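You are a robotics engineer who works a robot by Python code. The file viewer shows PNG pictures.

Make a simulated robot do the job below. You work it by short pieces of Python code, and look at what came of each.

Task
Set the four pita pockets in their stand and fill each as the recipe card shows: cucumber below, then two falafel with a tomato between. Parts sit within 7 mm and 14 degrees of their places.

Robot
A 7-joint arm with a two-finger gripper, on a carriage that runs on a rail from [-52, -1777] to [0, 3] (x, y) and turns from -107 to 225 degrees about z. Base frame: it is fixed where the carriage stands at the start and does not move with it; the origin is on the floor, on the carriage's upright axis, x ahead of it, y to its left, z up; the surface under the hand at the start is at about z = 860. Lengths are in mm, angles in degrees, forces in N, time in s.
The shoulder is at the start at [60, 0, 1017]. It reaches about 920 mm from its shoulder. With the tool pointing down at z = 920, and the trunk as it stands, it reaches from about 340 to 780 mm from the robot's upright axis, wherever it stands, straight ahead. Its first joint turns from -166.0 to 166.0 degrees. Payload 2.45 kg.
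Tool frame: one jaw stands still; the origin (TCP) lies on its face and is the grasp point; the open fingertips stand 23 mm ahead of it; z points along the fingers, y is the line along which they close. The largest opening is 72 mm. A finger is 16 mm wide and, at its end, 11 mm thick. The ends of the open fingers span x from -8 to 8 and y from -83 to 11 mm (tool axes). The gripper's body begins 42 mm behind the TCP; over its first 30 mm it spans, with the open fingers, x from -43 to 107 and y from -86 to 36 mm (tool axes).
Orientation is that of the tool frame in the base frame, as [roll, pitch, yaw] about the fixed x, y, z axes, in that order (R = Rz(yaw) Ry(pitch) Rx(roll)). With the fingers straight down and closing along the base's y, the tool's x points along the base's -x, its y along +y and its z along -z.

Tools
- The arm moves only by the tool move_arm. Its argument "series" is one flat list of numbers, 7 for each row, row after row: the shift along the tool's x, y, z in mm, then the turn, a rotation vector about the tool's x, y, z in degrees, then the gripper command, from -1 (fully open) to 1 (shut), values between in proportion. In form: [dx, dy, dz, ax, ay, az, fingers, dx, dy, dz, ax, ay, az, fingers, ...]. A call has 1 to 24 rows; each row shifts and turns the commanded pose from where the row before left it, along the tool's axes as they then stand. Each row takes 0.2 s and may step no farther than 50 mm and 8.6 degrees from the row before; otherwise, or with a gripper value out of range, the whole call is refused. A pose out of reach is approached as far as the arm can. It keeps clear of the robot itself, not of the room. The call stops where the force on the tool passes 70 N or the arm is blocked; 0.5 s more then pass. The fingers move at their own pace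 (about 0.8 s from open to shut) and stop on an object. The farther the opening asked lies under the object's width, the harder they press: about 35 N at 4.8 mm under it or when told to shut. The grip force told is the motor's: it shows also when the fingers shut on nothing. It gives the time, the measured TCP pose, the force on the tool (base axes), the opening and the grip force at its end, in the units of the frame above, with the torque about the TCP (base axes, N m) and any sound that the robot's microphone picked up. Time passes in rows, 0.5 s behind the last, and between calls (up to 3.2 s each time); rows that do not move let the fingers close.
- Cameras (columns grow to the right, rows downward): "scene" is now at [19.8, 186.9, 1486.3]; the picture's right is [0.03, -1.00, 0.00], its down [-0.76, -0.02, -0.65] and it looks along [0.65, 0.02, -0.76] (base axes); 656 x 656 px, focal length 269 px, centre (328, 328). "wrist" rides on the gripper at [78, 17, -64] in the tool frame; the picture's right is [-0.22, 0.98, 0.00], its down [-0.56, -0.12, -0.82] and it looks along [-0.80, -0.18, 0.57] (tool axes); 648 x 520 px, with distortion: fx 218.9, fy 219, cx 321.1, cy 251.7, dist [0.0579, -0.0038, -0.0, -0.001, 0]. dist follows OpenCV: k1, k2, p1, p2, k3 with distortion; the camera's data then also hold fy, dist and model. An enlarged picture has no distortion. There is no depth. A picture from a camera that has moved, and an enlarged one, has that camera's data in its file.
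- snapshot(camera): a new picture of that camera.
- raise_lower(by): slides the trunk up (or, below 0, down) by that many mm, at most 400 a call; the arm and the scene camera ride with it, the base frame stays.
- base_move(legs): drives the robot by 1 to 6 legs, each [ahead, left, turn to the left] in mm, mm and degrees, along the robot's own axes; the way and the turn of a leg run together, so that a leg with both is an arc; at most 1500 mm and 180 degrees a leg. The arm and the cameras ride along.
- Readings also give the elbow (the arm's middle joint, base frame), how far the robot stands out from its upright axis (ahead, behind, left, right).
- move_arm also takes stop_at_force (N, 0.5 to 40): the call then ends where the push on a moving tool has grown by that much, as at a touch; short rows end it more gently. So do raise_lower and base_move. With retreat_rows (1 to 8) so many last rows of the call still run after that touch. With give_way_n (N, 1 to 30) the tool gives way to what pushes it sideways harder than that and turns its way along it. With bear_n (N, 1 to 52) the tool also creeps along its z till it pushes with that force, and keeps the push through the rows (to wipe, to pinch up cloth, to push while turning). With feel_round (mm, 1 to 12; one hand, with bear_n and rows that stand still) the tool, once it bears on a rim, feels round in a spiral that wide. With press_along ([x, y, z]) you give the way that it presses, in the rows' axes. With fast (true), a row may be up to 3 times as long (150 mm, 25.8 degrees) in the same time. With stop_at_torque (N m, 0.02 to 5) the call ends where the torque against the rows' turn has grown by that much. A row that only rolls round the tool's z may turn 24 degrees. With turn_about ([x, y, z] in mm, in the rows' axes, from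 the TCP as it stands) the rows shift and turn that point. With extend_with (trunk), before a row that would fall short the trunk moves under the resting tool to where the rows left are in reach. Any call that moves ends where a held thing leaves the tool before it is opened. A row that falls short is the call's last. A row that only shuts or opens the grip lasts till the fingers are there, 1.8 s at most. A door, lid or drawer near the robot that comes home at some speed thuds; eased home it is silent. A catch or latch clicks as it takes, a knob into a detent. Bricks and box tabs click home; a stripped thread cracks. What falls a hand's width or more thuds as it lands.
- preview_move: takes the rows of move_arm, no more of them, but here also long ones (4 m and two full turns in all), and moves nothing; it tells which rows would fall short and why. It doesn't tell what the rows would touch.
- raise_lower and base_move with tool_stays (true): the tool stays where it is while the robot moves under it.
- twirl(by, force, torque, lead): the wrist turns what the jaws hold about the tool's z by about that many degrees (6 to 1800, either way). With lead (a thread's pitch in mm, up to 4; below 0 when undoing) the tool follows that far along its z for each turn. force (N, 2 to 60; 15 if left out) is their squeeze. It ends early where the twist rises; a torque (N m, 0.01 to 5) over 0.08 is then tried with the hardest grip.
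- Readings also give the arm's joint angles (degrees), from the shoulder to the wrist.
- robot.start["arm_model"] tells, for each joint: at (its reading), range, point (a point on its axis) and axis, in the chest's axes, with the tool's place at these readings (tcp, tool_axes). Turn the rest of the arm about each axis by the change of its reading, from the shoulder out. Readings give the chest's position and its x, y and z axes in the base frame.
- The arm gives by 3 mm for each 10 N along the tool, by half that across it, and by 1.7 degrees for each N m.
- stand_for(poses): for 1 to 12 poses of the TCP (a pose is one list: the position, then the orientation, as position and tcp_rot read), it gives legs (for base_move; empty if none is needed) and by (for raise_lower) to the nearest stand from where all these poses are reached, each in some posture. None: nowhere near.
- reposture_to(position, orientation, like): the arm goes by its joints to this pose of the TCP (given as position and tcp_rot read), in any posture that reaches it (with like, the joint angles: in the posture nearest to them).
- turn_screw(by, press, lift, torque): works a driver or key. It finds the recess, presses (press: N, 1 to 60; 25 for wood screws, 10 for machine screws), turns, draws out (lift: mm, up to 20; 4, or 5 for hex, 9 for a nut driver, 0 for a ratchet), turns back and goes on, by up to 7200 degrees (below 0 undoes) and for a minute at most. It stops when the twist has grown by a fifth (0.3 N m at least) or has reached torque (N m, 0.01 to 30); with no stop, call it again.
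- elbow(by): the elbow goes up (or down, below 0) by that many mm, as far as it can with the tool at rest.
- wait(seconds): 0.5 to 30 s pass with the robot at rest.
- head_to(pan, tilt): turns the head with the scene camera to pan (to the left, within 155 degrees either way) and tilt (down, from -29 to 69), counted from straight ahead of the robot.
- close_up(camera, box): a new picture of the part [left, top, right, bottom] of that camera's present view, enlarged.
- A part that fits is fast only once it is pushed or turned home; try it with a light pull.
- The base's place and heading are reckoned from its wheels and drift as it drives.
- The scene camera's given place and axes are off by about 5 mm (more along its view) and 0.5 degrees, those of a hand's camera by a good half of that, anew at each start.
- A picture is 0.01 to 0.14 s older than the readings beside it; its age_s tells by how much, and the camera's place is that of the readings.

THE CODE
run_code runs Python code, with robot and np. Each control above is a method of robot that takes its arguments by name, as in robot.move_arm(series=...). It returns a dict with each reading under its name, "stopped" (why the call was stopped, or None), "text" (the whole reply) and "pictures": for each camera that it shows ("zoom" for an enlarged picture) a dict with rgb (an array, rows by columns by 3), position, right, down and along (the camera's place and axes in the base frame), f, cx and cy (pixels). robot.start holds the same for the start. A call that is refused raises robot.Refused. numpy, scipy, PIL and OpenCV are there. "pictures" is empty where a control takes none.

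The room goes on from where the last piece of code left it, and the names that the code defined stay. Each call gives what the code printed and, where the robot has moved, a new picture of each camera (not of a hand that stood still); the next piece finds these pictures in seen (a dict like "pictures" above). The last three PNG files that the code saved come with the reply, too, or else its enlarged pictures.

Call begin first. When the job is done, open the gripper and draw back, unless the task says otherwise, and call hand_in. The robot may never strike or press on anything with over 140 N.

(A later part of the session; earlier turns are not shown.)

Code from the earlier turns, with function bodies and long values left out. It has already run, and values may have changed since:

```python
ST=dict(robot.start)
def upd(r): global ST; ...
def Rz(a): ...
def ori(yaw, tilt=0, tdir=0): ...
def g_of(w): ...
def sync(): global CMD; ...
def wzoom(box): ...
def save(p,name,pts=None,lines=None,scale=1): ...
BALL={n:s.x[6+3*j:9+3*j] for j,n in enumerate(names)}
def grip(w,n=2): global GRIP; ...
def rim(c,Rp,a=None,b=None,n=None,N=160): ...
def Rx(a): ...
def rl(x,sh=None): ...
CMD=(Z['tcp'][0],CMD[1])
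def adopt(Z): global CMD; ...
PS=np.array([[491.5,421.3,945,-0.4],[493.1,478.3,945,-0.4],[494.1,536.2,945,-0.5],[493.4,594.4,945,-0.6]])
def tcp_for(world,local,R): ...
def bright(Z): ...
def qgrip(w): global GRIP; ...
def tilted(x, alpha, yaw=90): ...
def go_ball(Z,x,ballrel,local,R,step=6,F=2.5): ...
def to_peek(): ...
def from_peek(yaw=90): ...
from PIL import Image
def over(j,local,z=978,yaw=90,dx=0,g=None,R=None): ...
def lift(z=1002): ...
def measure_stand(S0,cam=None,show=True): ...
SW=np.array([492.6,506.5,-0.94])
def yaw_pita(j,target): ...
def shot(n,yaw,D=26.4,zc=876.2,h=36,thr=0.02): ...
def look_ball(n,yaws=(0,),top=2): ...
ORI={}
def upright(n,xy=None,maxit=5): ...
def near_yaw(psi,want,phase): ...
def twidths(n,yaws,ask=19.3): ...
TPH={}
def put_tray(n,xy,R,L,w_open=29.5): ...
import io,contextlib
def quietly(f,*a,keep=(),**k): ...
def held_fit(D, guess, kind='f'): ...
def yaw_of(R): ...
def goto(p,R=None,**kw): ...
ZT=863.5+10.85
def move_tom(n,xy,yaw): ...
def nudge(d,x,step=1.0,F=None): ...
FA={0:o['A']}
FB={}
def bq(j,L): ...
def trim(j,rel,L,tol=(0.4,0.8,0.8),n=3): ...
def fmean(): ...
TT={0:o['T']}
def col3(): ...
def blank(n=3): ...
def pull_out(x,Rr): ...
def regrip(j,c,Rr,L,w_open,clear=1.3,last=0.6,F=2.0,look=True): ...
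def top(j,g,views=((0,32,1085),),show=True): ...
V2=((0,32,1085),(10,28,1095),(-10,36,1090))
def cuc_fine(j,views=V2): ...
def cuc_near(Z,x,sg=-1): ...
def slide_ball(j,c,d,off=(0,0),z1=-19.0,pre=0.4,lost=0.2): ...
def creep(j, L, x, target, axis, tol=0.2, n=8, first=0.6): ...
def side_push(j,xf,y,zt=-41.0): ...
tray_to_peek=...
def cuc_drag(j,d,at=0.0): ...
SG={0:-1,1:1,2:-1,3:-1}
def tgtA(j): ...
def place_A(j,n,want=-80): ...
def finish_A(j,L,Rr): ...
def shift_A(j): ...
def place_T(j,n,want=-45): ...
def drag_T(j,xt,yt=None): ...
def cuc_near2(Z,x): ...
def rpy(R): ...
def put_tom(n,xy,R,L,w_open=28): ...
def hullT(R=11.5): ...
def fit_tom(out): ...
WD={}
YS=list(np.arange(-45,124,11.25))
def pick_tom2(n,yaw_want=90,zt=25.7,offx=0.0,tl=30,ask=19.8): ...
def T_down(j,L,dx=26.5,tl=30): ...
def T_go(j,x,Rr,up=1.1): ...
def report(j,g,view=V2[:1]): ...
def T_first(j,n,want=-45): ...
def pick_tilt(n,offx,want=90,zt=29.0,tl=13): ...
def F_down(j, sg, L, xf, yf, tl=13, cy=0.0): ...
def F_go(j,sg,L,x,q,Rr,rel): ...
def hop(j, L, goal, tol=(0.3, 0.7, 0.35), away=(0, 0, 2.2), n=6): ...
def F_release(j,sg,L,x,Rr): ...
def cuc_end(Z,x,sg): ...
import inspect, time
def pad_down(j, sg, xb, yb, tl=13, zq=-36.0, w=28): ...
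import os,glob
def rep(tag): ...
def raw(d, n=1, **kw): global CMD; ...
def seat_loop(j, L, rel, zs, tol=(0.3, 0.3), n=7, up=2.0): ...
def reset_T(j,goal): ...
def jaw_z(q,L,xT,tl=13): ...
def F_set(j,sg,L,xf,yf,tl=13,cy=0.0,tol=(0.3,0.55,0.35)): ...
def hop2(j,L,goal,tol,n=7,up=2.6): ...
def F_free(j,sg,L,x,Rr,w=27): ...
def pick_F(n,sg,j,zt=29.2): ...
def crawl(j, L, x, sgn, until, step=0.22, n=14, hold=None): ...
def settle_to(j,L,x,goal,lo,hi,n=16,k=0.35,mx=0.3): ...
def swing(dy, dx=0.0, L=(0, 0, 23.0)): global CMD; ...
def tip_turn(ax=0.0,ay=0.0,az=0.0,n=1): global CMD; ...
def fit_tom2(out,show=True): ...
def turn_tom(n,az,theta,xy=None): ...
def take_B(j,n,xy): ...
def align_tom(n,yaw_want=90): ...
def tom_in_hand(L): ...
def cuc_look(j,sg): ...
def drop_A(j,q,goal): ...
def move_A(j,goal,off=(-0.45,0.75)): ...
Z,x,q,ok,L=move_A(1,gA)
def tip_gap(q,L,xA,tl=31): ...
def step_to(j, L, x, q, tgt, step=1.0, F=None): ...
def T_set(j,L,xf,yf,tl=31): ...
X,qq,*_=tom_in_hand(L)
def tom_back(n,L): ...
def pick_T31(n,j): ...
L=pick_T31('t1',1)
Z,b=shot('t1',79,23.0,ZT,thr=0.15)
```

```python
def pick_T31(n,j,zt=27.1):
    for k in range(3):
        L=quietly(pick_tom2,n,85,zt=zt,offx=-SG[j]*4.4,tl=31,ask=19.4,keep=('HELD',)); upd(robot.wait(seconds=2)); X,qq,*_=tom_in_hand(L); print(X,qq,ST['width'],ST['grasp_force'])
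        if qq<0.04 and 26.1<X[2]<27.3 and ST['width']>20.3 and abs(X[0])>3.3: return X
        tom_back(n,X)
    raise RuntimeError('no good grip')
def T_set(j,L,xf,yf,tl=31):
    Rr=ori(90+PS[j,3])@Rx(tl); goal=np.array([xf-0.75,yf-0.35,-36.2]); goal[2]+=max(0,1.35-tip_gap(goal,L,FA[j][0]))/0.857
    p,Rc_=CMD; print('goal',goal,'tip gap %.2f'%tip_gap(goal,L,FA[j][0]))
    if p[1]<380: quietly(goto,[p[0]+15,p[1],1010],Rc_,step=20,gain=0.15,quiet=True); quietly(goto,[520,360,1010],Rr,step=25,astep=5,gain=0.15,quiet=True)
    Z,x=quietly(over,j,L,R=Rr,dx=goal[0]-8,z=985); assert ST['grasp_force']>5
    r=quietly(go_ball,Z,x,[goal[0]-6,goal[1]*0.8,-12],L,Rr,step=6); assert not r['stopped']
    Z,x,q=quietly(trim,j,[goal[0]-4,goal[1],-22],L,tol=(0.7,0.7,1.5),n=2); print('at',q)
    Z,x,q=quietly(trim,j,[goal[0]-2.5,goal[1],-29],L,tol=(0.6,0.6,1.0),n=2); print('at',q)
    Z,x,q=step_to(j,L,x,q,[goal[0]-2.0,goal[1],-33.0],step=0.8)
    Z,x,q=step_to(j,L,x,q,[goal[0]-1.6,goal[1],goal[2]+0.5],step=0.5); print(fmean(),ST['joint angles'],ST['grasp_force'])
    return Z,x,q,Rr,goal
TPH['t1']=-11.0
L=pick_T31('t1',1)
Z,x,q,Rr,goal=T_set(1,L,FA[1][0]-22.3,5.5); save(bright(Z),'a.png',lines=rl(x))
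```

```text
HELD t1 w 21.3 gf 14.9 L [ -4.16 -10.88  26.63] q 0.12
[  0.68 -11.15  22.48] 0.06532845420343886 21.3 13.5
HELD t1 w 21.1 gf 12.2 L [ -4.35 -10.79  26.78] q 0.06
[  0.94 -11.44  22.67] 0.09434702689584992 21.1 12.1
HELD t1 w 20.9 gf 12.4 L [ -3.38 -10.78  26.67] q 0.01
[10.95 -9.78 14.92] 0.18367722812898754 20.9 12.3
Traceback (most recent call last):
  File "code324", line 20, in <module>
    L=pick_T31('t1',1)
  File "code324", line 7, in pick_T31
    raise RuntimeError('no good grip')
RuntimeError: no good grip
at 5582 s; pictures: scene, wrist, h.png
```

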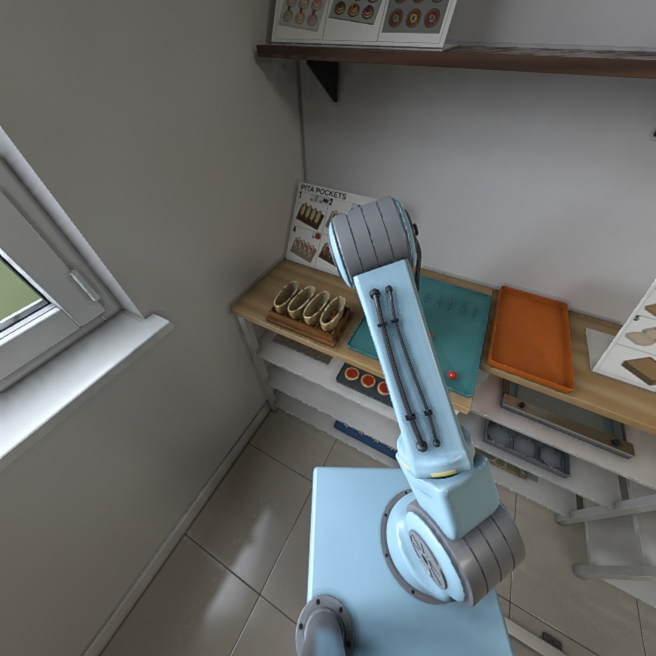

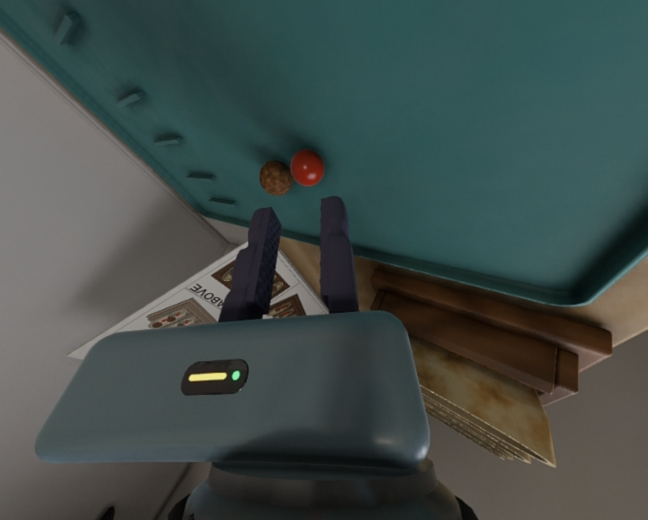

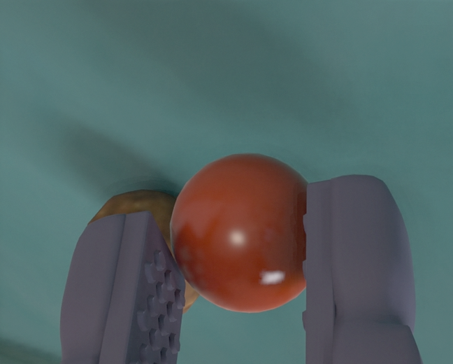

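```python
BALL['t1']=np.array([572.,236.,ZT]); Z,b=shot('t1',10,23.0,ZT,thr=0.15); BALL['t1']=b
WD['t1']=quietly(twidths,'t1',[float(y) for y in YS[:9]]); print(TPH['t1'],BALL['t1']); r_=fit_tom2(WD['t1'])
if r_[1]==0:
    yf=near_yaw(r_[2],0,0); move_tom('t1',(555,285),yf); TPH['t1']=yf-22.5; print(TPH['t1'])
blank()
```

```text
ball [586.61 244.79 874.35] D 23.13 q 0.043
-9.057820221704617 [584.88 251.67 874.8 ]
   (rms, tilt, azimuth, offset) [(0.12, 0, 102.0, -0.05), (0.41, 36.4, 14.0, -0.63), (0.58, 90, 172.0, 0.16), (0.78, 64.9, 125.0, -1.09)]
   meas [22.5 21.4 22.4 22.9 22.4 21.3 22.3 23.  22.8]
   best [22.6 21.4 22.5 23.  22.6 21.4 22.5 23.  22.6]
   next [23.  22.2 23.3 23.7 23.2 21.7 22.6 23.5 23.6]
ball [583.79 249.65 874.35] D 23.07 q 0.005
ball [584.71 249.81 874.35] D 23.21 q 0.005
ball [582.19 249.56 874.35] D 22.84 q 0.023
grip ask 19.3 -> 20.6 gf 9.6 F [0.2, -0.6, -0.1] None
-10.5
at 5647 s; pictures: scene, wrist, z0.png, z1.png, z2.png
```

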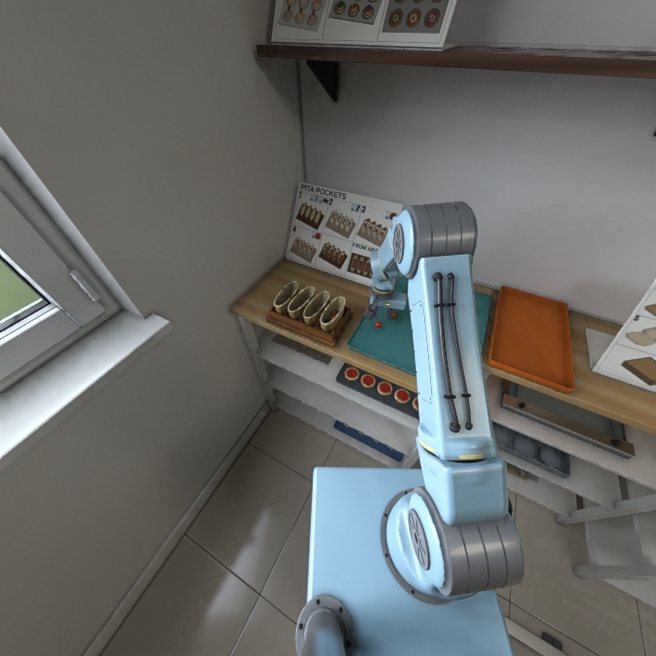

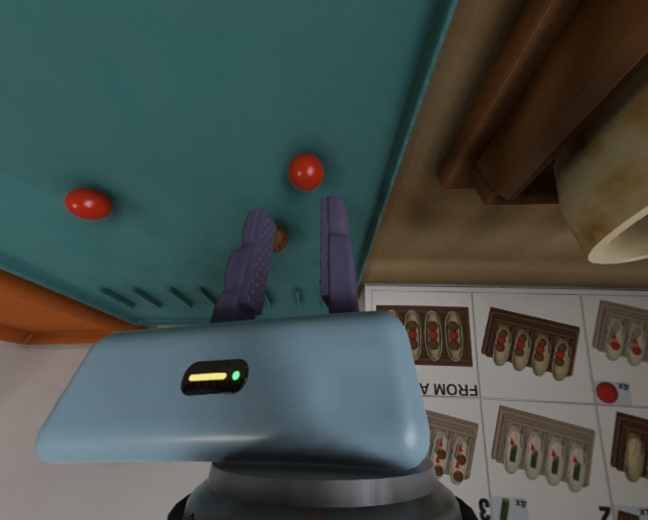

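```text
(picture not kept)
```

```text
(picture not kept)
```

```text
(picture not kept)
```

```python
def pick_T31(n,j,zt=27.1):
    for k in range(3):
        L=quietly(pick_tom2,n,85,zt=zt,offx=-SG[j]*4.4,tl=31,ask=19.4,keep=('HELD',)); upd(robot.wait(seconds=2)); X,qq,*_=tom_in_hand(L); print(X,qq,ST['width'],ST['grasp_force'])
        assert abs(L-[-SG[j]*4.4,-10.7,26.7]).max()<2
        if qq>0.04 or abs(X-L).max()>1: X=L
        if 26.1<X[2]<27.3 and ST['width']>20.3 and abs(X[0])>3.3: return X
        tom_back(n,X)
    raise RuntimeError('no good grip')
L=pick_T31('t1',1)
Z,x,q,Rr,goal=T_set(1,L,FA[1][0]-22.3,5.5); save(bright(Z),'a.png',lines=rl(x))
```

```text
HELD t1 w 21.6 gf 15.3 L [ -3.4  -10.42  25.56] q 0.01
[ -3.13 -10.34  25.16] 0.009040118037166716 21.6 15.1
HELD t1 w 21.2 gf 12.7 L [ -2.31 -10.44  25.88] q 0.01
[ -1.99 -10.33  25.46] 0.009100651434939159 21.2 12.7
Traceback (most recent call last):
  File "code326", line 10, in <module>
    L=pick_T31('t1',1)
  File "code326", line 5, in pick_T31
    assert abs(L-[-SG[j]*4.4,-10.7,26.7]).max()<2
           ^^^^^^^^^^^^^^^^^^^^^^^^^^^^^^^^^^^^^^
AssertionError
at 5682 s; pictures: scene, wrist, h.png
```

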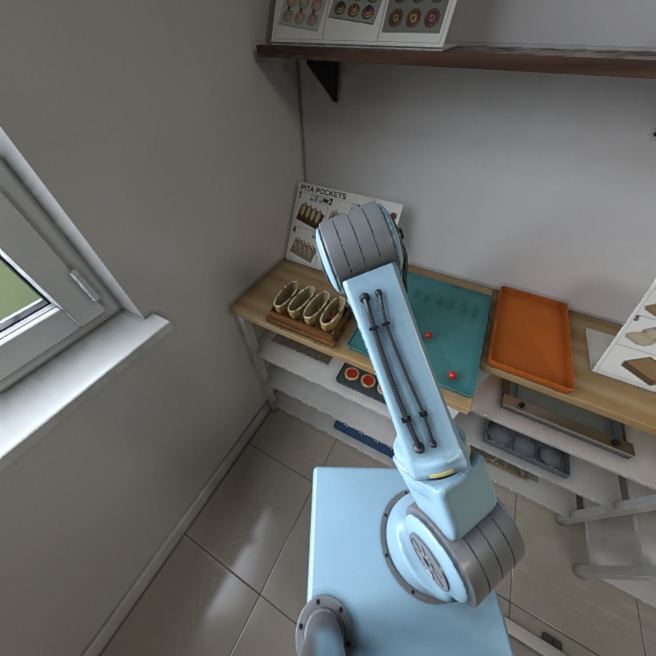

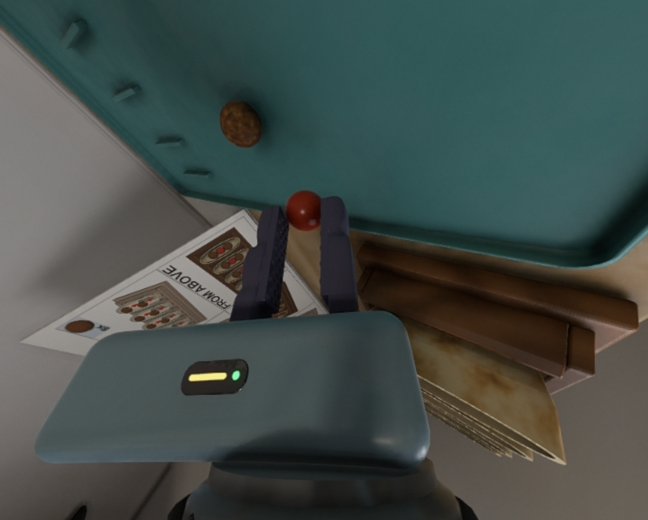

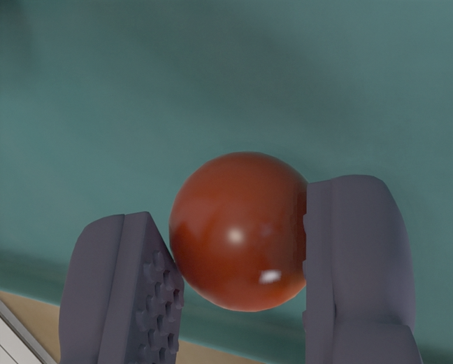

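```python
def pick_tom3(n,yaw_want,want,tl=31,ask=19.4):
    yaw=near_yaw(TPH[n],yaw_want,0); R=ori(yaw)@Rx(tl); L=np.array(want,float)
    Z,b=shot(n,yaw,23.0,ZT,thr=0.15); BALL[n]=b
    adopt(Z); t=tcp_for(b,L,R); goto(t+R[:,1]*4-R[:,2]*35,R,g=g_of(33),step=10,gain=0.1,quiet=True); goto(t+R[:,1]*3-R[:,2]*6,R,step=6,gain=0,stop_at_force=3,quiet=True)
    for it in range(12):
        upd(robot.wait(seconds=0.5)); Z,o_,d,X,q=held_fit(23.0,L+[0,-1,1],'t'); e=X-L; print('pre',X,'q %.2f'%q)
        assert q<0.08
        if -0.55<e[1]<0.35 and abs(e[2])<0.4 and abs(e[0])<0.7: break
        if it==0: e[1]+=0.8
        raw(R@(e*(1 if it<2 else 0.6)),n=int(np.ceil(np.linalg.norm(e)/1.0)))
    r=grip(ask); assert r['grasp_force']>4
    p,_=CMD; goto(p+[0,0,12],R,step=4,gain=0.1,quiet=True); assert ST['grasp_force']>4; upd(robot.wait(seconds=2))
    Zh,o_,d,X,q=held_fit(23.0,L,'t'); goto(CMD[0]+[0,0,10],R,step=12,gain=0.1,quiet=True); Zh,o_,d,X2,q2=held_fit(23.0,L,'t')
    print('HELD',n,'w',ST['width'],'gf',ST['grasp_force'],'L',X,X2,'q %.2f %.2f'%(q,q2)); assert max(q,q2)<0.04
    goto(CMD[0]+[0,0,15],R,step=12,gain=0.1,quiet=True); return (X+X2)/2
tom_back('t1',np.array([-2.2,-10.4,25.7]))
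L=pick_tom3('t1',85,[-4.4,-11.7,27.2]); blank()
```

```text
ball [558.23 285.46 874.35] D 22.85 q 0.011
pre [ -6.27 -15.36  33.01] q 0.02
pre [ -3.67 -12.73  27.6 ] q 0.01
pre [ -4.66 -11.62  27.18] q 0.01
grip ask 19.4 -> 21.2 gf 12.7 F [-0.2, 0.8, 0.6] None
HELD t1 w 20.8 gf 12.4 L [ -3.89 -10.39  26.28] [ -3.92 -10.42  26.26] q 0.01 0.01
at 5704 s; pictures: scene, wrist, z0.png, z1.png, z2.png
```

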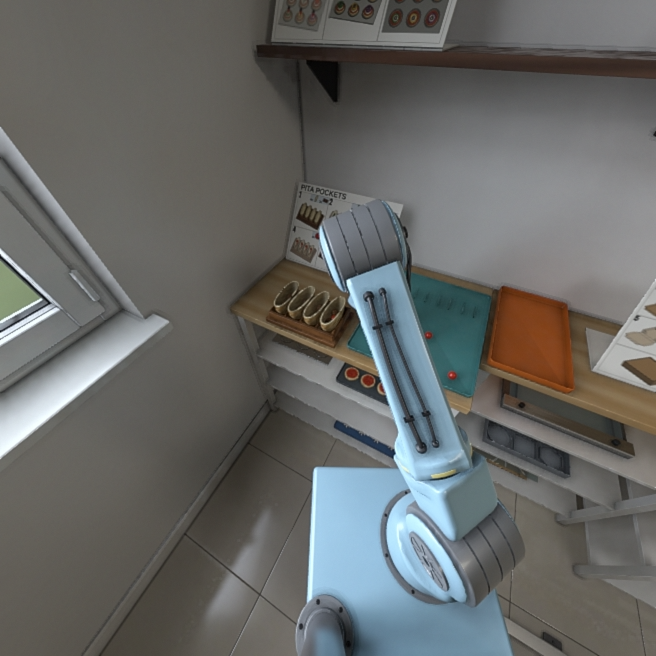

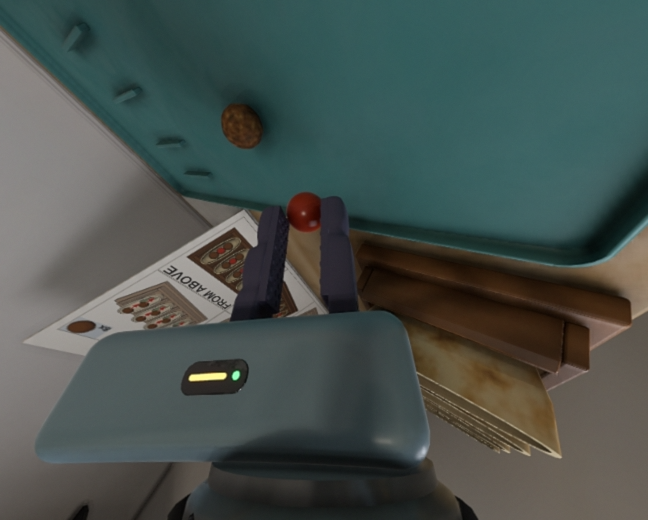

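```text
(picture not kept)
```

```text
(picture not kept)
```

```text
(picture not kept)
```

```python
L=np.array([-4.1,-10.5,26.45])
Z,x,q,Rr,goal=T_set(1,L,FA[1][0]-22.3,5.5); save(bright(Z),'a.png',lines=rl(x))
```

```text
goal [ -1.22   5.15 -35.81] tip gap 1.35
at [ -5.36   5.49 -20.66]
at [ -4.29   5.53 -29.27]
at [ -2.57   4.91 -33.36] yaw -3.4 
!! weak (130, 0.2464058328223399)
at [ -2.07   6.58 -35.38] yaw -2.7 
[ 0.2 -0.4 -0.2] [-41.2, 50.4, -16.5, 93.2, -41.3, 29.6, -8.2] 12.2
at 5722 s; pictures: scene, wrist, pita.png, a.png
```

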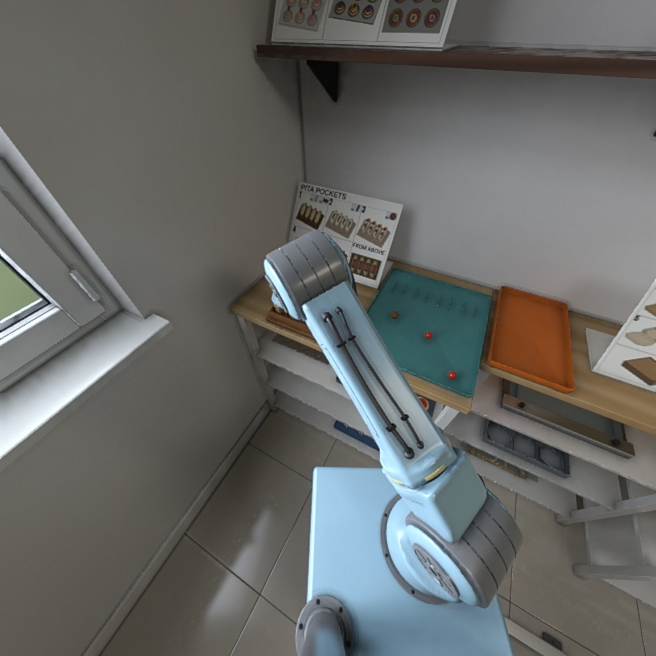

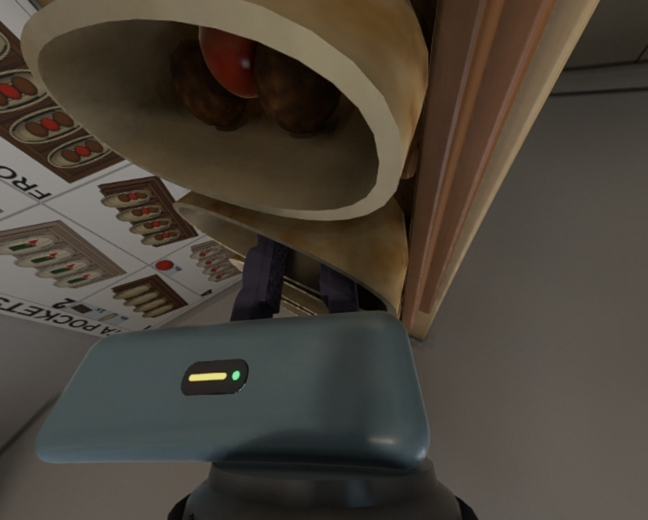

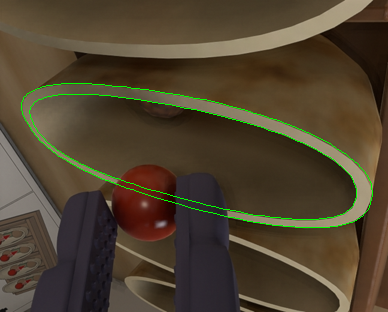

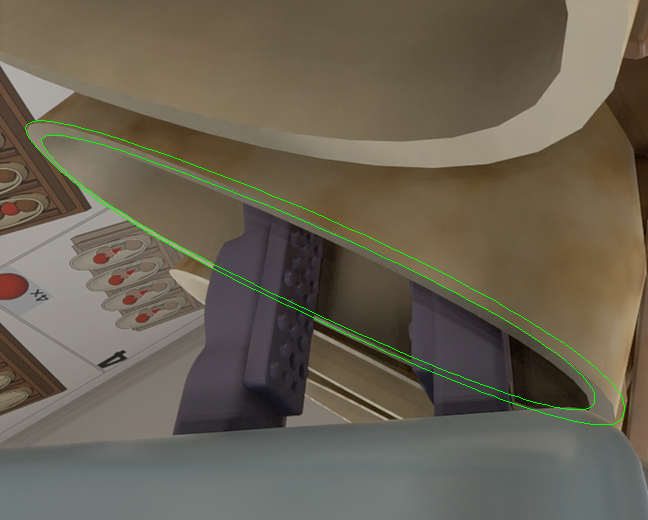

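```python
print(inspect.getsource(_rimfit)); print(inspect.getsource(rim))
def two(j,L,show=None):
    Z0,x0,q0=quietly(bq,j-1,L); n0=NFIT; Z1,x1,q1=quietly(bq,j,L); n1=NFIT
    if show: save(bright(Z0),show,lines=rl(x0))
    rel=Rz(x0[3]).T@(x1[:3]-x0[:3]); print('own',q1,'neighbour',q0,'rel',rel,'dyaw %.2f'%(x1[3]-x0[3]),'yaw0 %.2f'%x0[3]); return q1,q0,x1,x0
two(1,L,'b.png')
```

```text
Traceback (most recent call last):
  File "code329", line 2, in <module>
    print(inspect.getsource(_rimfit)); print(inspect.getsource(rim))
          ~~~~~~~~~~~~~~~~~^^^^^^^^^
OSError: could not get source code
at 5722 s; pictures: none, as the robot has not moved
```

```python
def two(j,L,show=None):
    Z0,x0,q0=quietly(bq,j-1,L); Z1,x1,q1=quietly(bq,j,L)
    if show: save(bright(Z0),show,lines=rl(x0))
    rel=Rz(x0[3]).T@(x1[:3]-x0[:3]); print('own',q1,'neighbour',q0,'rel',rel,'dyaw %.2f'%(x1[3]-x0[3]),'yaw0 %.2f'%x0[3]); return q1,q0,x1,x0
two(1,L,'b.png'); two(1,L)
for k in range(3):
    nudge([-0.5,0,3],x,step=1); upd(robot.wait(seconds=0.7)); two(1,L); two(1,L)
Z,x,q=bq(1,L); save(bright(Z),'a.png',lines=rl(x)); blank(1)
```

```text
own [ -2.99   4.65 -35.14] neighbour [ -4.36  64.27 -34.94] rel [-1.65 59.45  0.2 ] dyaw -3.29 yaw0 -1.55
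own [ -2.77   4.83 -35.2 ] neighbour [ -4.34  64.28 -34.95] rel [-1.86 59.3   0.25] dyaw -3.33 yaw0 -1.55
own [ -2.96   4.66 -31.99] neighbour [ -4.5   64.21 -31.77] rel [-1.82 59.38  0.22] dyaw -3.33 yaw0 -1.63
own [ -2.97   4.65 -31.98] neighbour [ -4.5   64.22 -31.77] rel [-1.81 59.4   0.21] dyaw -3.33 yaw0 -1.64
own [ -2.98   4.74 -29.72] neighbour [ -4.43  64.24 -29.44] rel [-1.74 59.33  0.28] dyaw -3.42 yaw0 -1.71
own [ -2.98   4.73 -29.71] neighbour [ -4.45  64.24 -29.45] rel [-1.76 59.34  0.27] dyaw -3.42 yaw0 -1.72
own [ -3.5    5.64 -26.51] neighbour [ -4.79  65.13 -26.35] rel [-1.61 59.3   0.16] dyaw -3.21 yaw0 -1.56
own [ -3.49   5.64 -26.5 ] neighbour [ -4.78  65.14 -26.35] rel [-1.61 59.32  0.15] dyaw -3.21 yaw0 -1.55
at 5736 s; pictures: scene, wrist, b.png, a.png, z0.png
```

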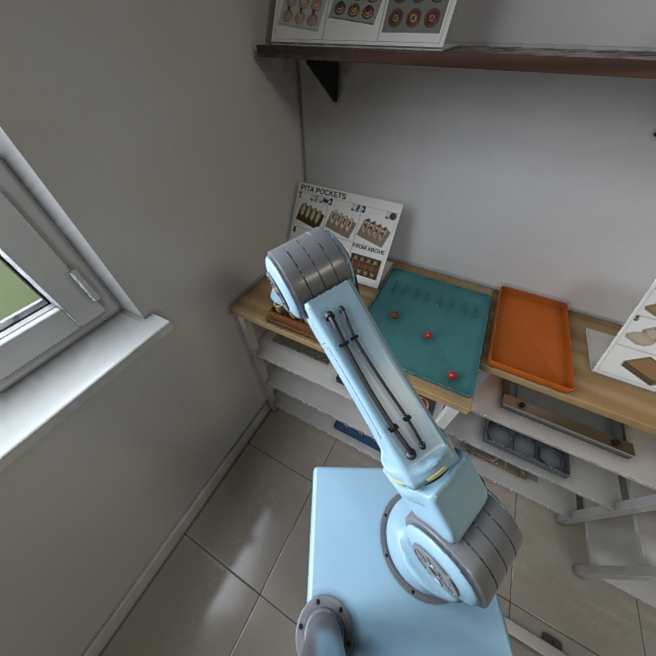

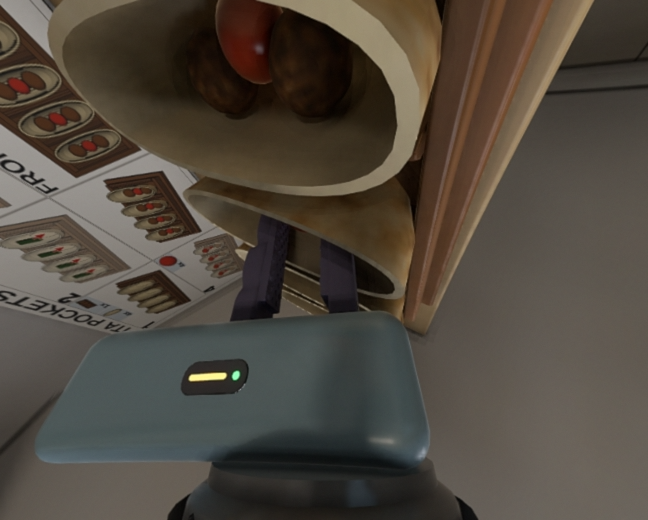

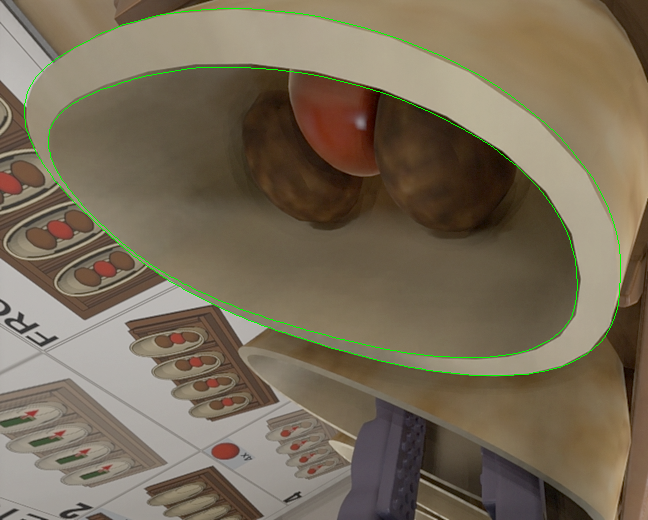

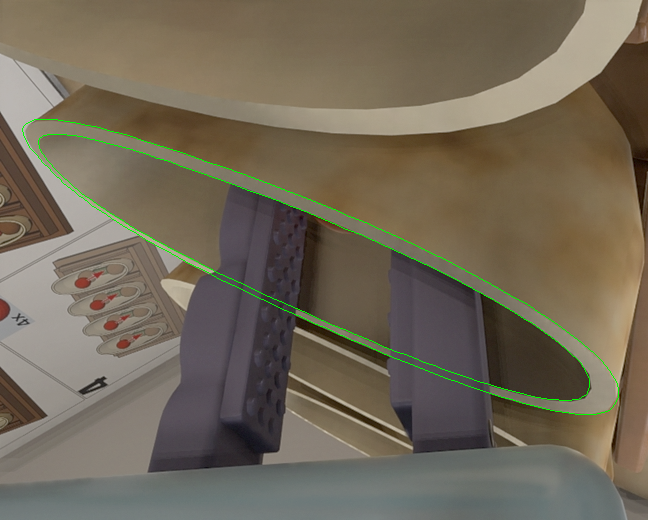

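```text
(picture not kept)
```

```python
_bq1=bq if '_bq1' not in globals() else _bq1
NB={}
def calib_nb(j,k,L):
    Z0,x0,q0=quietly(_bq1,k,L); Z1,x1,q1=_bq1(j,L); NB.clear(); NB.update(j=j,k=k,rel=Rz(x0[3]).T@(x1[:3]-x0[:3]),dyaw=x1[3]-x0[3]); PS[j,3]=x1[3]; print(NB)
def bq(j,L):
    if NB.get('j')!=j: return _bq1(j,L)
    with contextlib.redirect_stdout(io.StringIO()): Z0,x0,q0=_bq1(NB['k'],L); Z,x,q=_bq1(j,L)
    qp=Rz(NB['dyaw']).T@(q0-NB['rel'])
    if np.abs(q-qp).max()>0.35: print('     (own fit',q,'dyaw %.2f)'%(x[3]-x0[3]))
    xp=np.r_[x0[:3]+Rz(x0[3])@NB['rel'],x0[3]+NB['dyaw'],0,0]
    return Z,xp,qp
calib_nb(1,0,L)
Z,x,q=bq(1,L); print(q)
Z,x,q=step_to(1,L,x,q,[goal[0]-1.3,goal[1]-0.2,-31.5],step=0.8)
Z,x,q=step_to(1,L,x,q,[goal[0]-1.2,goal[1]-0.1,goal[2]+0.6],step=0.5)
Z,x,q,ok=settle_to(1,L,x,goal+[-0.2,0,0.1],goal+[-0.6,-0.45,-0.4],goal+[0.3,0.45,0.65],n=25); print(ok,q,'tip gap %.2f'%tip_gap(q,L,FA[1][0]),fmean()); blank()
```

```text
{'j': 1, 'k': 0, 'rel': array([-1.59, 59.31,  0.14]), 'dyaw': np.float64(-3.2223458723110046)}
[ -3.5    5.64 -26.49]
at [ -3.31   4.35 -30.66] yaw -4.7 
at [ -3.     4.48 -35.47] yaw -4.9 
   [ -3.02   4.48 -35.46] yaw -4.9
   [ -2.6    4.8  -35.34] yaw -4.9
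   [ -2.54   4.79 -35.34] yaw -4.9
   [ -1.53   5.35 -35.49] yaw -4.7
True [ -1.53   5.35 -35.49] tip gap 1.79 [-1.1 -0.1 -0.3]
at 5746 s; pictures: scene, wrist, z0.png, z1.png, z2.png
```

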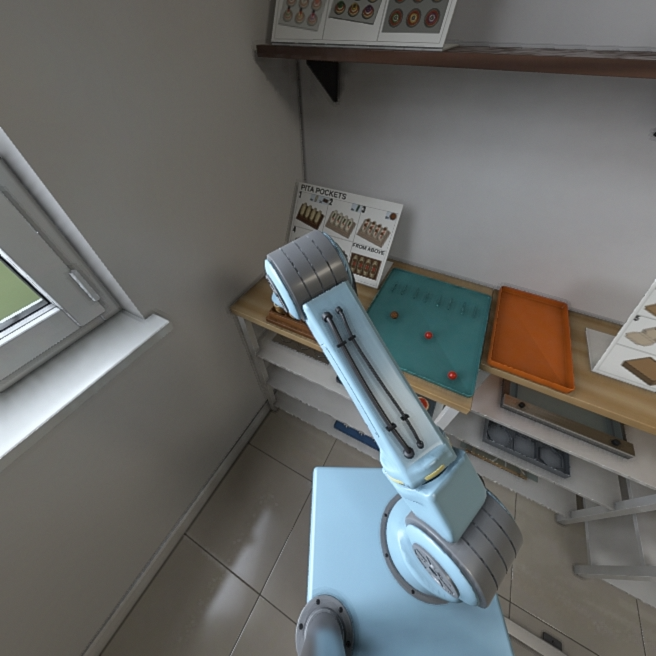

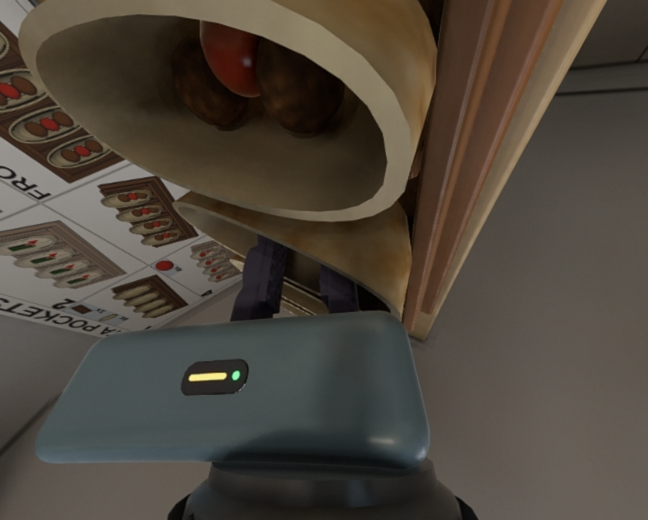

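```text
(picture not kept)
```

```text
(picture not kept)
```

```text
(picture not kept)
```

```python
def T_free(j,L,x,Rr):
    qgrip(25.5); upd(robot.wait(seconds=0.7)); Z,x,q=bq(j,L); print('released at',q); NB.clear(); ax=Rz(x[3]).T@Rr[:,2]
    nudge(-ax*6+[-0.3,0,0.3],x,step=0.7); nudge(-ax*20+[4,0,6],x,step=4); quietly(lift); quietly(to_peek); return q
q=T_free(1,L,x,Rr)
o=top(1,{'A':FA[1][:2],'T':(-0.5,5.6)},V2[:2]); FA[1]=o['A']; TT[1]=o['T']; print('cucumber',cuc_look(1,-1),PS[1],'top-bq',TT[1][:2]-q[:2])
```

```text
(own fit [ -1.25   4.8  -35.44] dyaw -4.68)
released at [ -1.75   5.28 -35.29]
pocket 1 A x 22.02 y -3.54 yaw 1 q 0.22 (sd 2.23)  T x 0.09 y 5.61 yaw 0 q 0.18 (sd 0.06)
cucumber [-0.02 -0.07] [491.06 479.66 945.    -5.89] top-bq [1.84 0.33]
at 5759 s; pictures: scene, wrist, top.png
```

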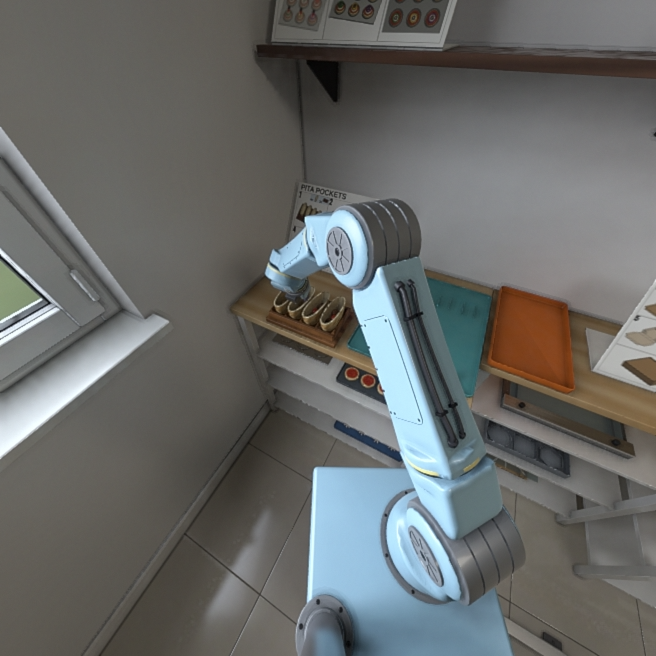

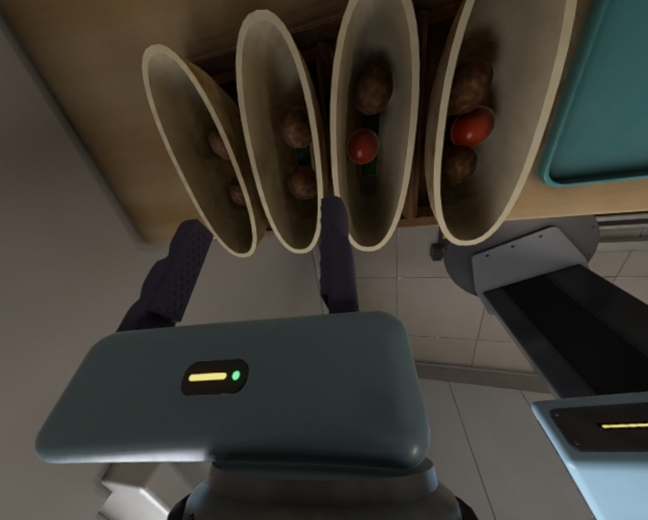

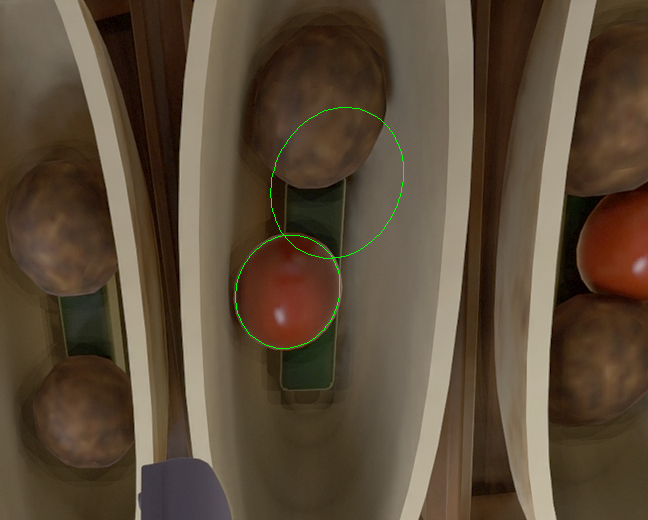

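```python
quietly(from_peek,90); quietly(goto,[540,330,1010],ori(90),gain=0.15,quiet=True); quietly(goto,[520,170,940],ori(60),gain=0.15,quiet=True)
tiles=[]
for w in (50,43,36,29,22):
    qgrip(w); upd(robot.wait(seconds=0.5)); Z=wzoom([205,175,355,260]); p,R=Z['tcp']
    ln=[[p+R@np.array(v,float) for v in ((8,-w,23),(8,-w-11,23),(-8,-w-11,23),(-8,-w,23),(8,-w,23),(8,-w,10))],[p+R@np.array(v,float) for v in ((8,0,23),(8,11,23),(-8,11,23),(-8,0,23),(8,0,23),(8,0,10))]]
    save(bright(Z),'tmp.png',lines=ln); tiles.append(np.array(Image.open('tmp.png').convert('RGB'))); print(w,ST['width'],tiles[-1].shape)
os.remove('tmp.png'); Image.fromarray(np.concatenate([tiles[0],tiles[2],tiles[4]],0)).save('a.png'); blank(2)
```

```text
50 50.4 (520, 648, 3)
43 42.9 (520, 648, 3)
36 36.4 (520, 648, 3)
29 29.2 (520, 648, 3)
22 22.3 (520, 648, 3)
at 5771 s; pictures: scene, wrist, a.png, z0.png, z1.png
```

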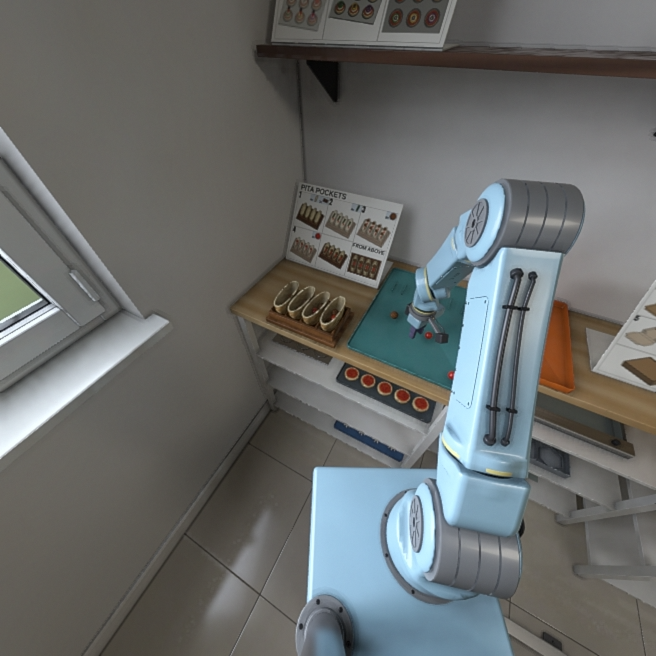

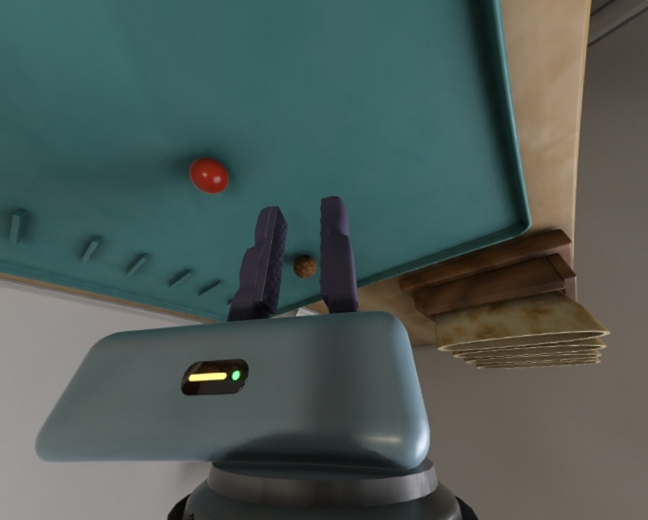

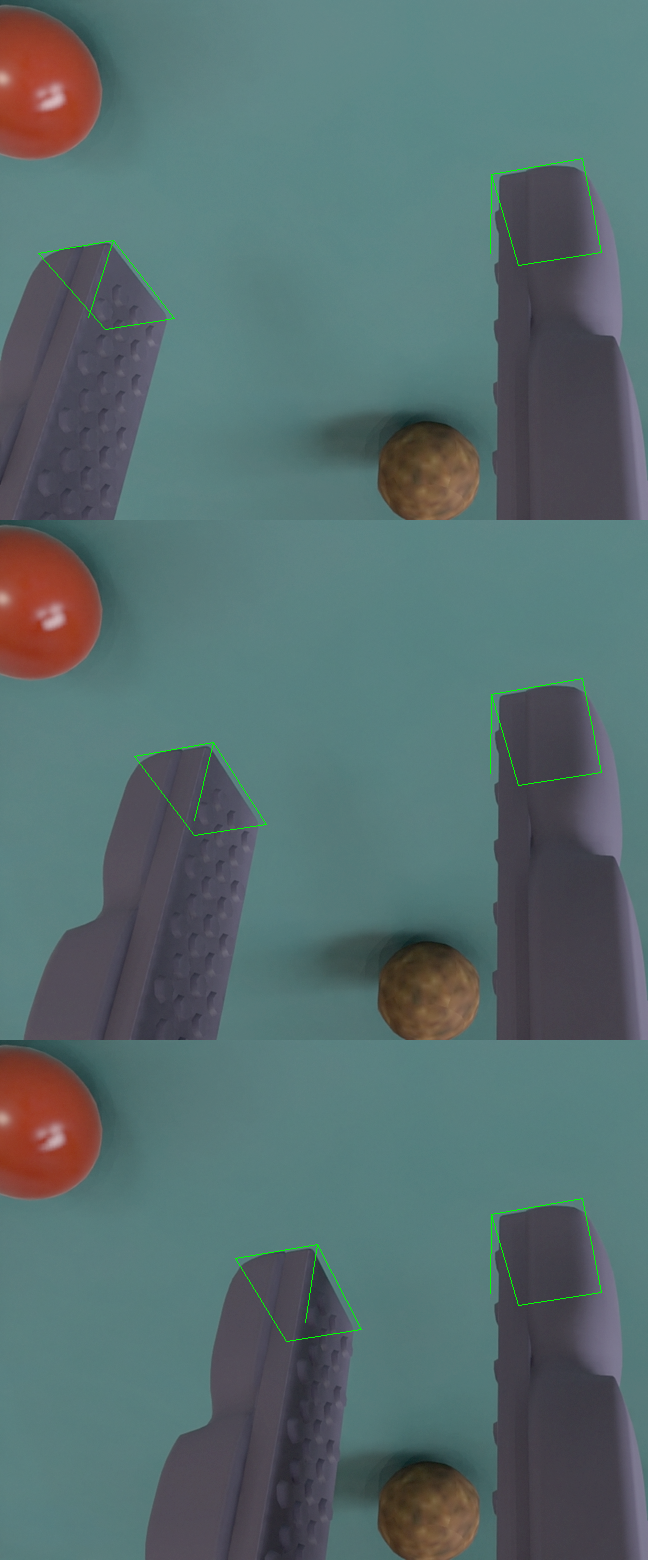

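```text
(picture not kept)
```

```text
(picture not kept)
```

```python
def take_T(j,n,xy,sg,tl=22):
    # sg: the end at which a rolled-off falafel lies; the hand leans away from it
    s=SG[j]; Rr=ori(90*sg+PS[j,3])@Rx(tl); L=np.array([-sg*s*4.3,-11.2,24.3])
    c=np.r_[TT[j][:2]+([-0.3,-0.4] if sg>0 else [0.4,0.95]),-37.3]
    Z,x,q=regrip(j,c,Rr,L,27,clear=1.2,last=0.6); assert q[2]<-36
    r=grip(19.8); assert r['grasp_force']>4; pull_out(x,Rr)
    quietly(goto,[CMD[0][0],CMD[0][1],1012],Rr,gain=0.15,quiet=True); quietly(goto,[540,330,1012],Rr,gain=0.15,quiet=True)
    yw=90 if sg>0 else -45; put_tom(n,xy,ori(yw)@Rx(tl),[L[0],-r['width']/2,24.5])
    WD[n]=quietly(twidths,n,[float(y) for y in (YS[4:13][::-1] if sg>0 else YS[:9])]); print(TPH[n],BALL[n]); return fit_tom2(WD[n])
quietly(goto,[520,300,1010],ori(90),gain=0.15,quiet=True)
r_=take_T(1,'t1',(545,290),1); blank()
```

```text
pre [ -7.     4.87 -24.48]
mid False [0.4, 0.5, -0.1]
[ -3.14   5.15 -33.11]
in False seen [  0.07   5.01 -37.75] reckoned [ -0.81   5.27 -37.53] [-0.2, 0.0, -0.8]
grip ask 19.8 -> 21.7 gf 15.8 F [0.4, 0.2, 1.3] None
held 21.7 15.3
6.832486634805282 [539.83 293.26 874.8 ]
   (rms, tilt, azimuth, offset) [(0.19, 0, 29.0, 0.0), (0.48, 36.4, 76.0, -0.5), (0.59, 90, 52.0, 0.29), (0.73, 64.9, 64.0, -0.43)]
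   meas [23.1 21.8 21.8 23.  23.  21.7 22.3 23.  22.7]
   best [22.9 21.9 22.1 22.9 22.9 21.9 22.1 22.9 22.9]
   next [23.2 21.7 22.6 23.5 23.6 22.8 22.3 23.5 23.7]
at 5848 s; pictures: scene, wrist, z0.png, z1.png, z2.png
```

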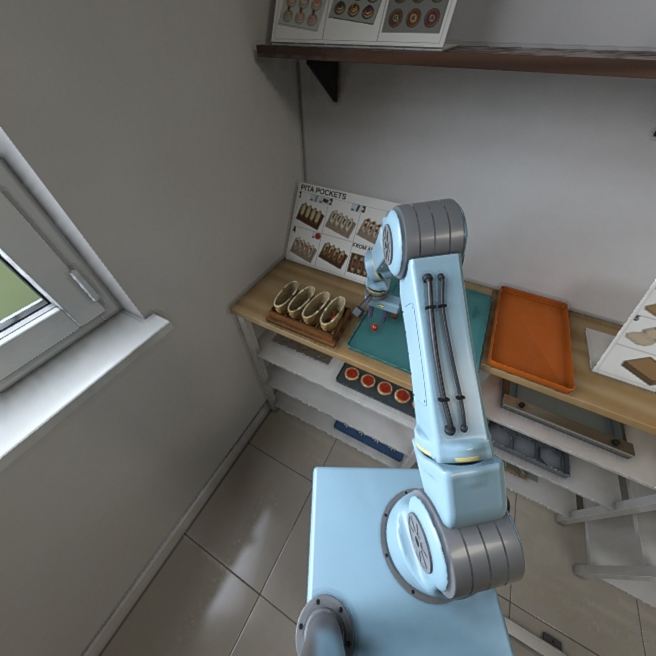

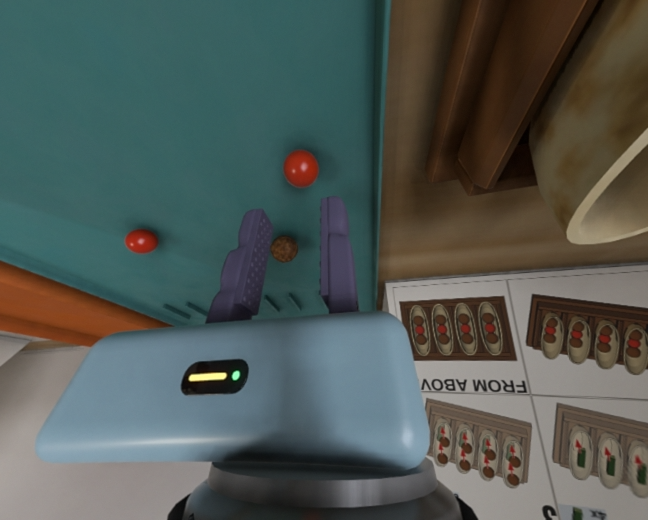

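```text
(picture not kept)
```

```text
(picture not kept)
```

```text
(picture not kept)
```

```python
p,Rc_=CMD; quietly(goto,[p[0],p[1],1005],Rc_,step=25,gain=0.15,quiet=True); quietly(goto,[520,350,1010],ori(90),gain=0.15,quiet=True)
def recover(j,sg,c=(33.2,-40.6),tl=25,zt=25.0):
    Rr=tilted(PS[j],-tl,90*sg); L=np.array([0,-13.6,zt])
    Z,x,q=regrip(j,(sg*c[0],0,c[1]),Rr,L,27.6,clear=0,last=0,look=False)
    r=grip(22.2); assert r['grasp_force']>5
    if r['width']<23.4: print('!! shallow'); return None
    ax=Rz(x[3]).T@Rr[:,2]; nudge(-ax*4,x,step=1); pull_out(x,Rr)
    quietly(goto,[CMD[0][0],CMD[0][1],1012],Rr,gain=0.15,quiet=True); quietly(goto,[540,330,1012],Rr,gain=0.15,quiet=True)
    return Rr,np.array([0,-ST['width']/2,zt+1.2])
res=recover(1,1,c=(33.2,-40.4))
if res:
    Rr,L=res; quietly(put_tray,'f2',(650,150),Rr,L,w_open=30)
    vs,Rb=look_ball('f2',(90,),top=1); quietly(upright,'f2',keep=('==',)); print(ORI['f2'][:,2],BALL['f2'])
    tray_to_peek(); e=cuc_fine(1,V2[:2]); S,off=measure_stand(SW,cam=[SW[0]+12,SW[1]+5,1200])
    o=top(0,{'A':FA[0][:2],'B':FB[0][:2],'T':TT[0][:2]},V2[:1])
blank()
```

```text
pre [ 27.25   0.2  -26.39]
mid False [-0.6, -0.7, 0.2]
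in True seen [ 32.55   0.51 -39.46] reckoned [ 29.99   0.72 -37.3 ] [0.2, -0.1, -0.2]
grip ask 22.2 -> 24.1 gf 14.0 F [-0.1, -0.2, 1.6] None
held 23.2 10.8
ball [652.47 151.76 876.2 ] D 26.3 q 0.01
   corr 0.82 overlap 0.59 pole [0.9  0.08 0.44] tilt 64 yaw -7
== f2 lat -26 turn 28
== f2 lat -53 turn 35
[ 0.   -0.01  1.  ] [650.02 151.93 876.2 ]
cucumber ends [[-25.55, 19.8], [-25.55, 19.85]] centre -2.86
stand [492.17 508.15  -0.97   1.02] res 0.6 match [0.6  0.83 0.62 0.61 0.94 0.9 ]
[[-0.88 -0.23 -0.62]
 [-2.17  1.22 -3.53]
 [-0.26 -0.96 -3.05]
 [-1.16 -0.91  2.84]]
pocket 0 A x 21.84 y 2.66 yaw 0 q 0.88 (sd 0.00)  B x -22.94 y 2.62 yaw -1 q 0.76 (sd 0.00)  T x -0.97 y -5.84 yaw 0 q 0.09 (sd 0.00)
at 5937 s; pictures: scene, wrist, z0.png, z1.png, z2.png
```

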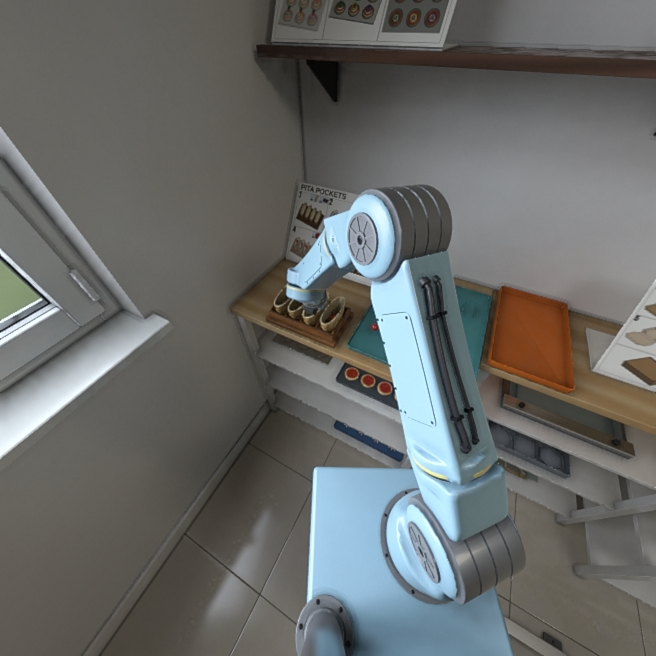

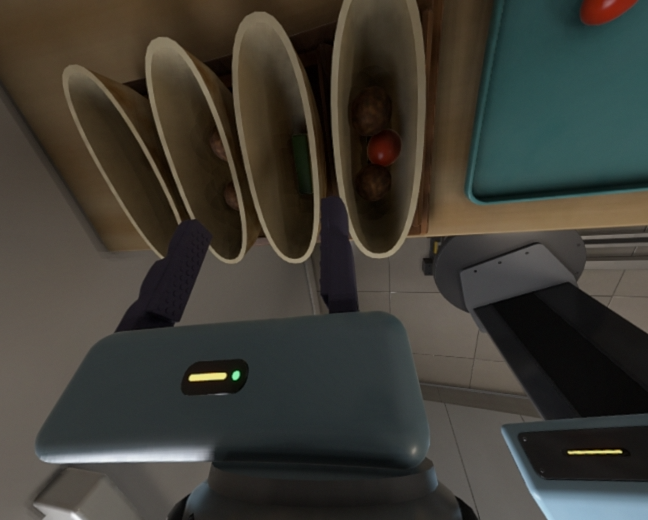

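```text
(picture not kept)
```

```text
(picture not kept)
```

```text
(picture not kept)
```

```python
quietly(from_peek,90); quietly(yaw_pita,1,-1.2,keep=('[',)); quietly(to_peek)
S,off=measure_stand(SW,cam=[SW[0]+12,SW[1]+5,1200]); blank()
```

```text
[-33.96   0.37 -19.53] [490.07 479.92 944.38  -4.91]
   [-34.34   0.34 -19.28] [490.06 479.04 944.88  -4.51]
   [-33.83  -2.31 -18.95] [489.78 480.1  945.32  -4.85]
   [-34.02  -3.89 -18.89] [489.58 480.36 945.61  -4.67]
   [-33.47  -4.41 -19.02] [488.88 480.82 945.24  -1.64]
rim [489.53 481.25 942.78  -1.63   0.     0.  ] n 291 mad 0.12 
stand [492.91 507.64  -0.99   1.02] res 1.6 match [0.6  0.82 0.7  0.64 0.95 0.63]
[[-1.11 -0.59 -0.75]
 [-3.    0.72 -0.66]
 [-0.27 -1.2  -3.16]
 [-1.   -1.07  2.72]]
at 5956 s; pictures: scene, wrist, z0.png, z1.png, z2.png
```

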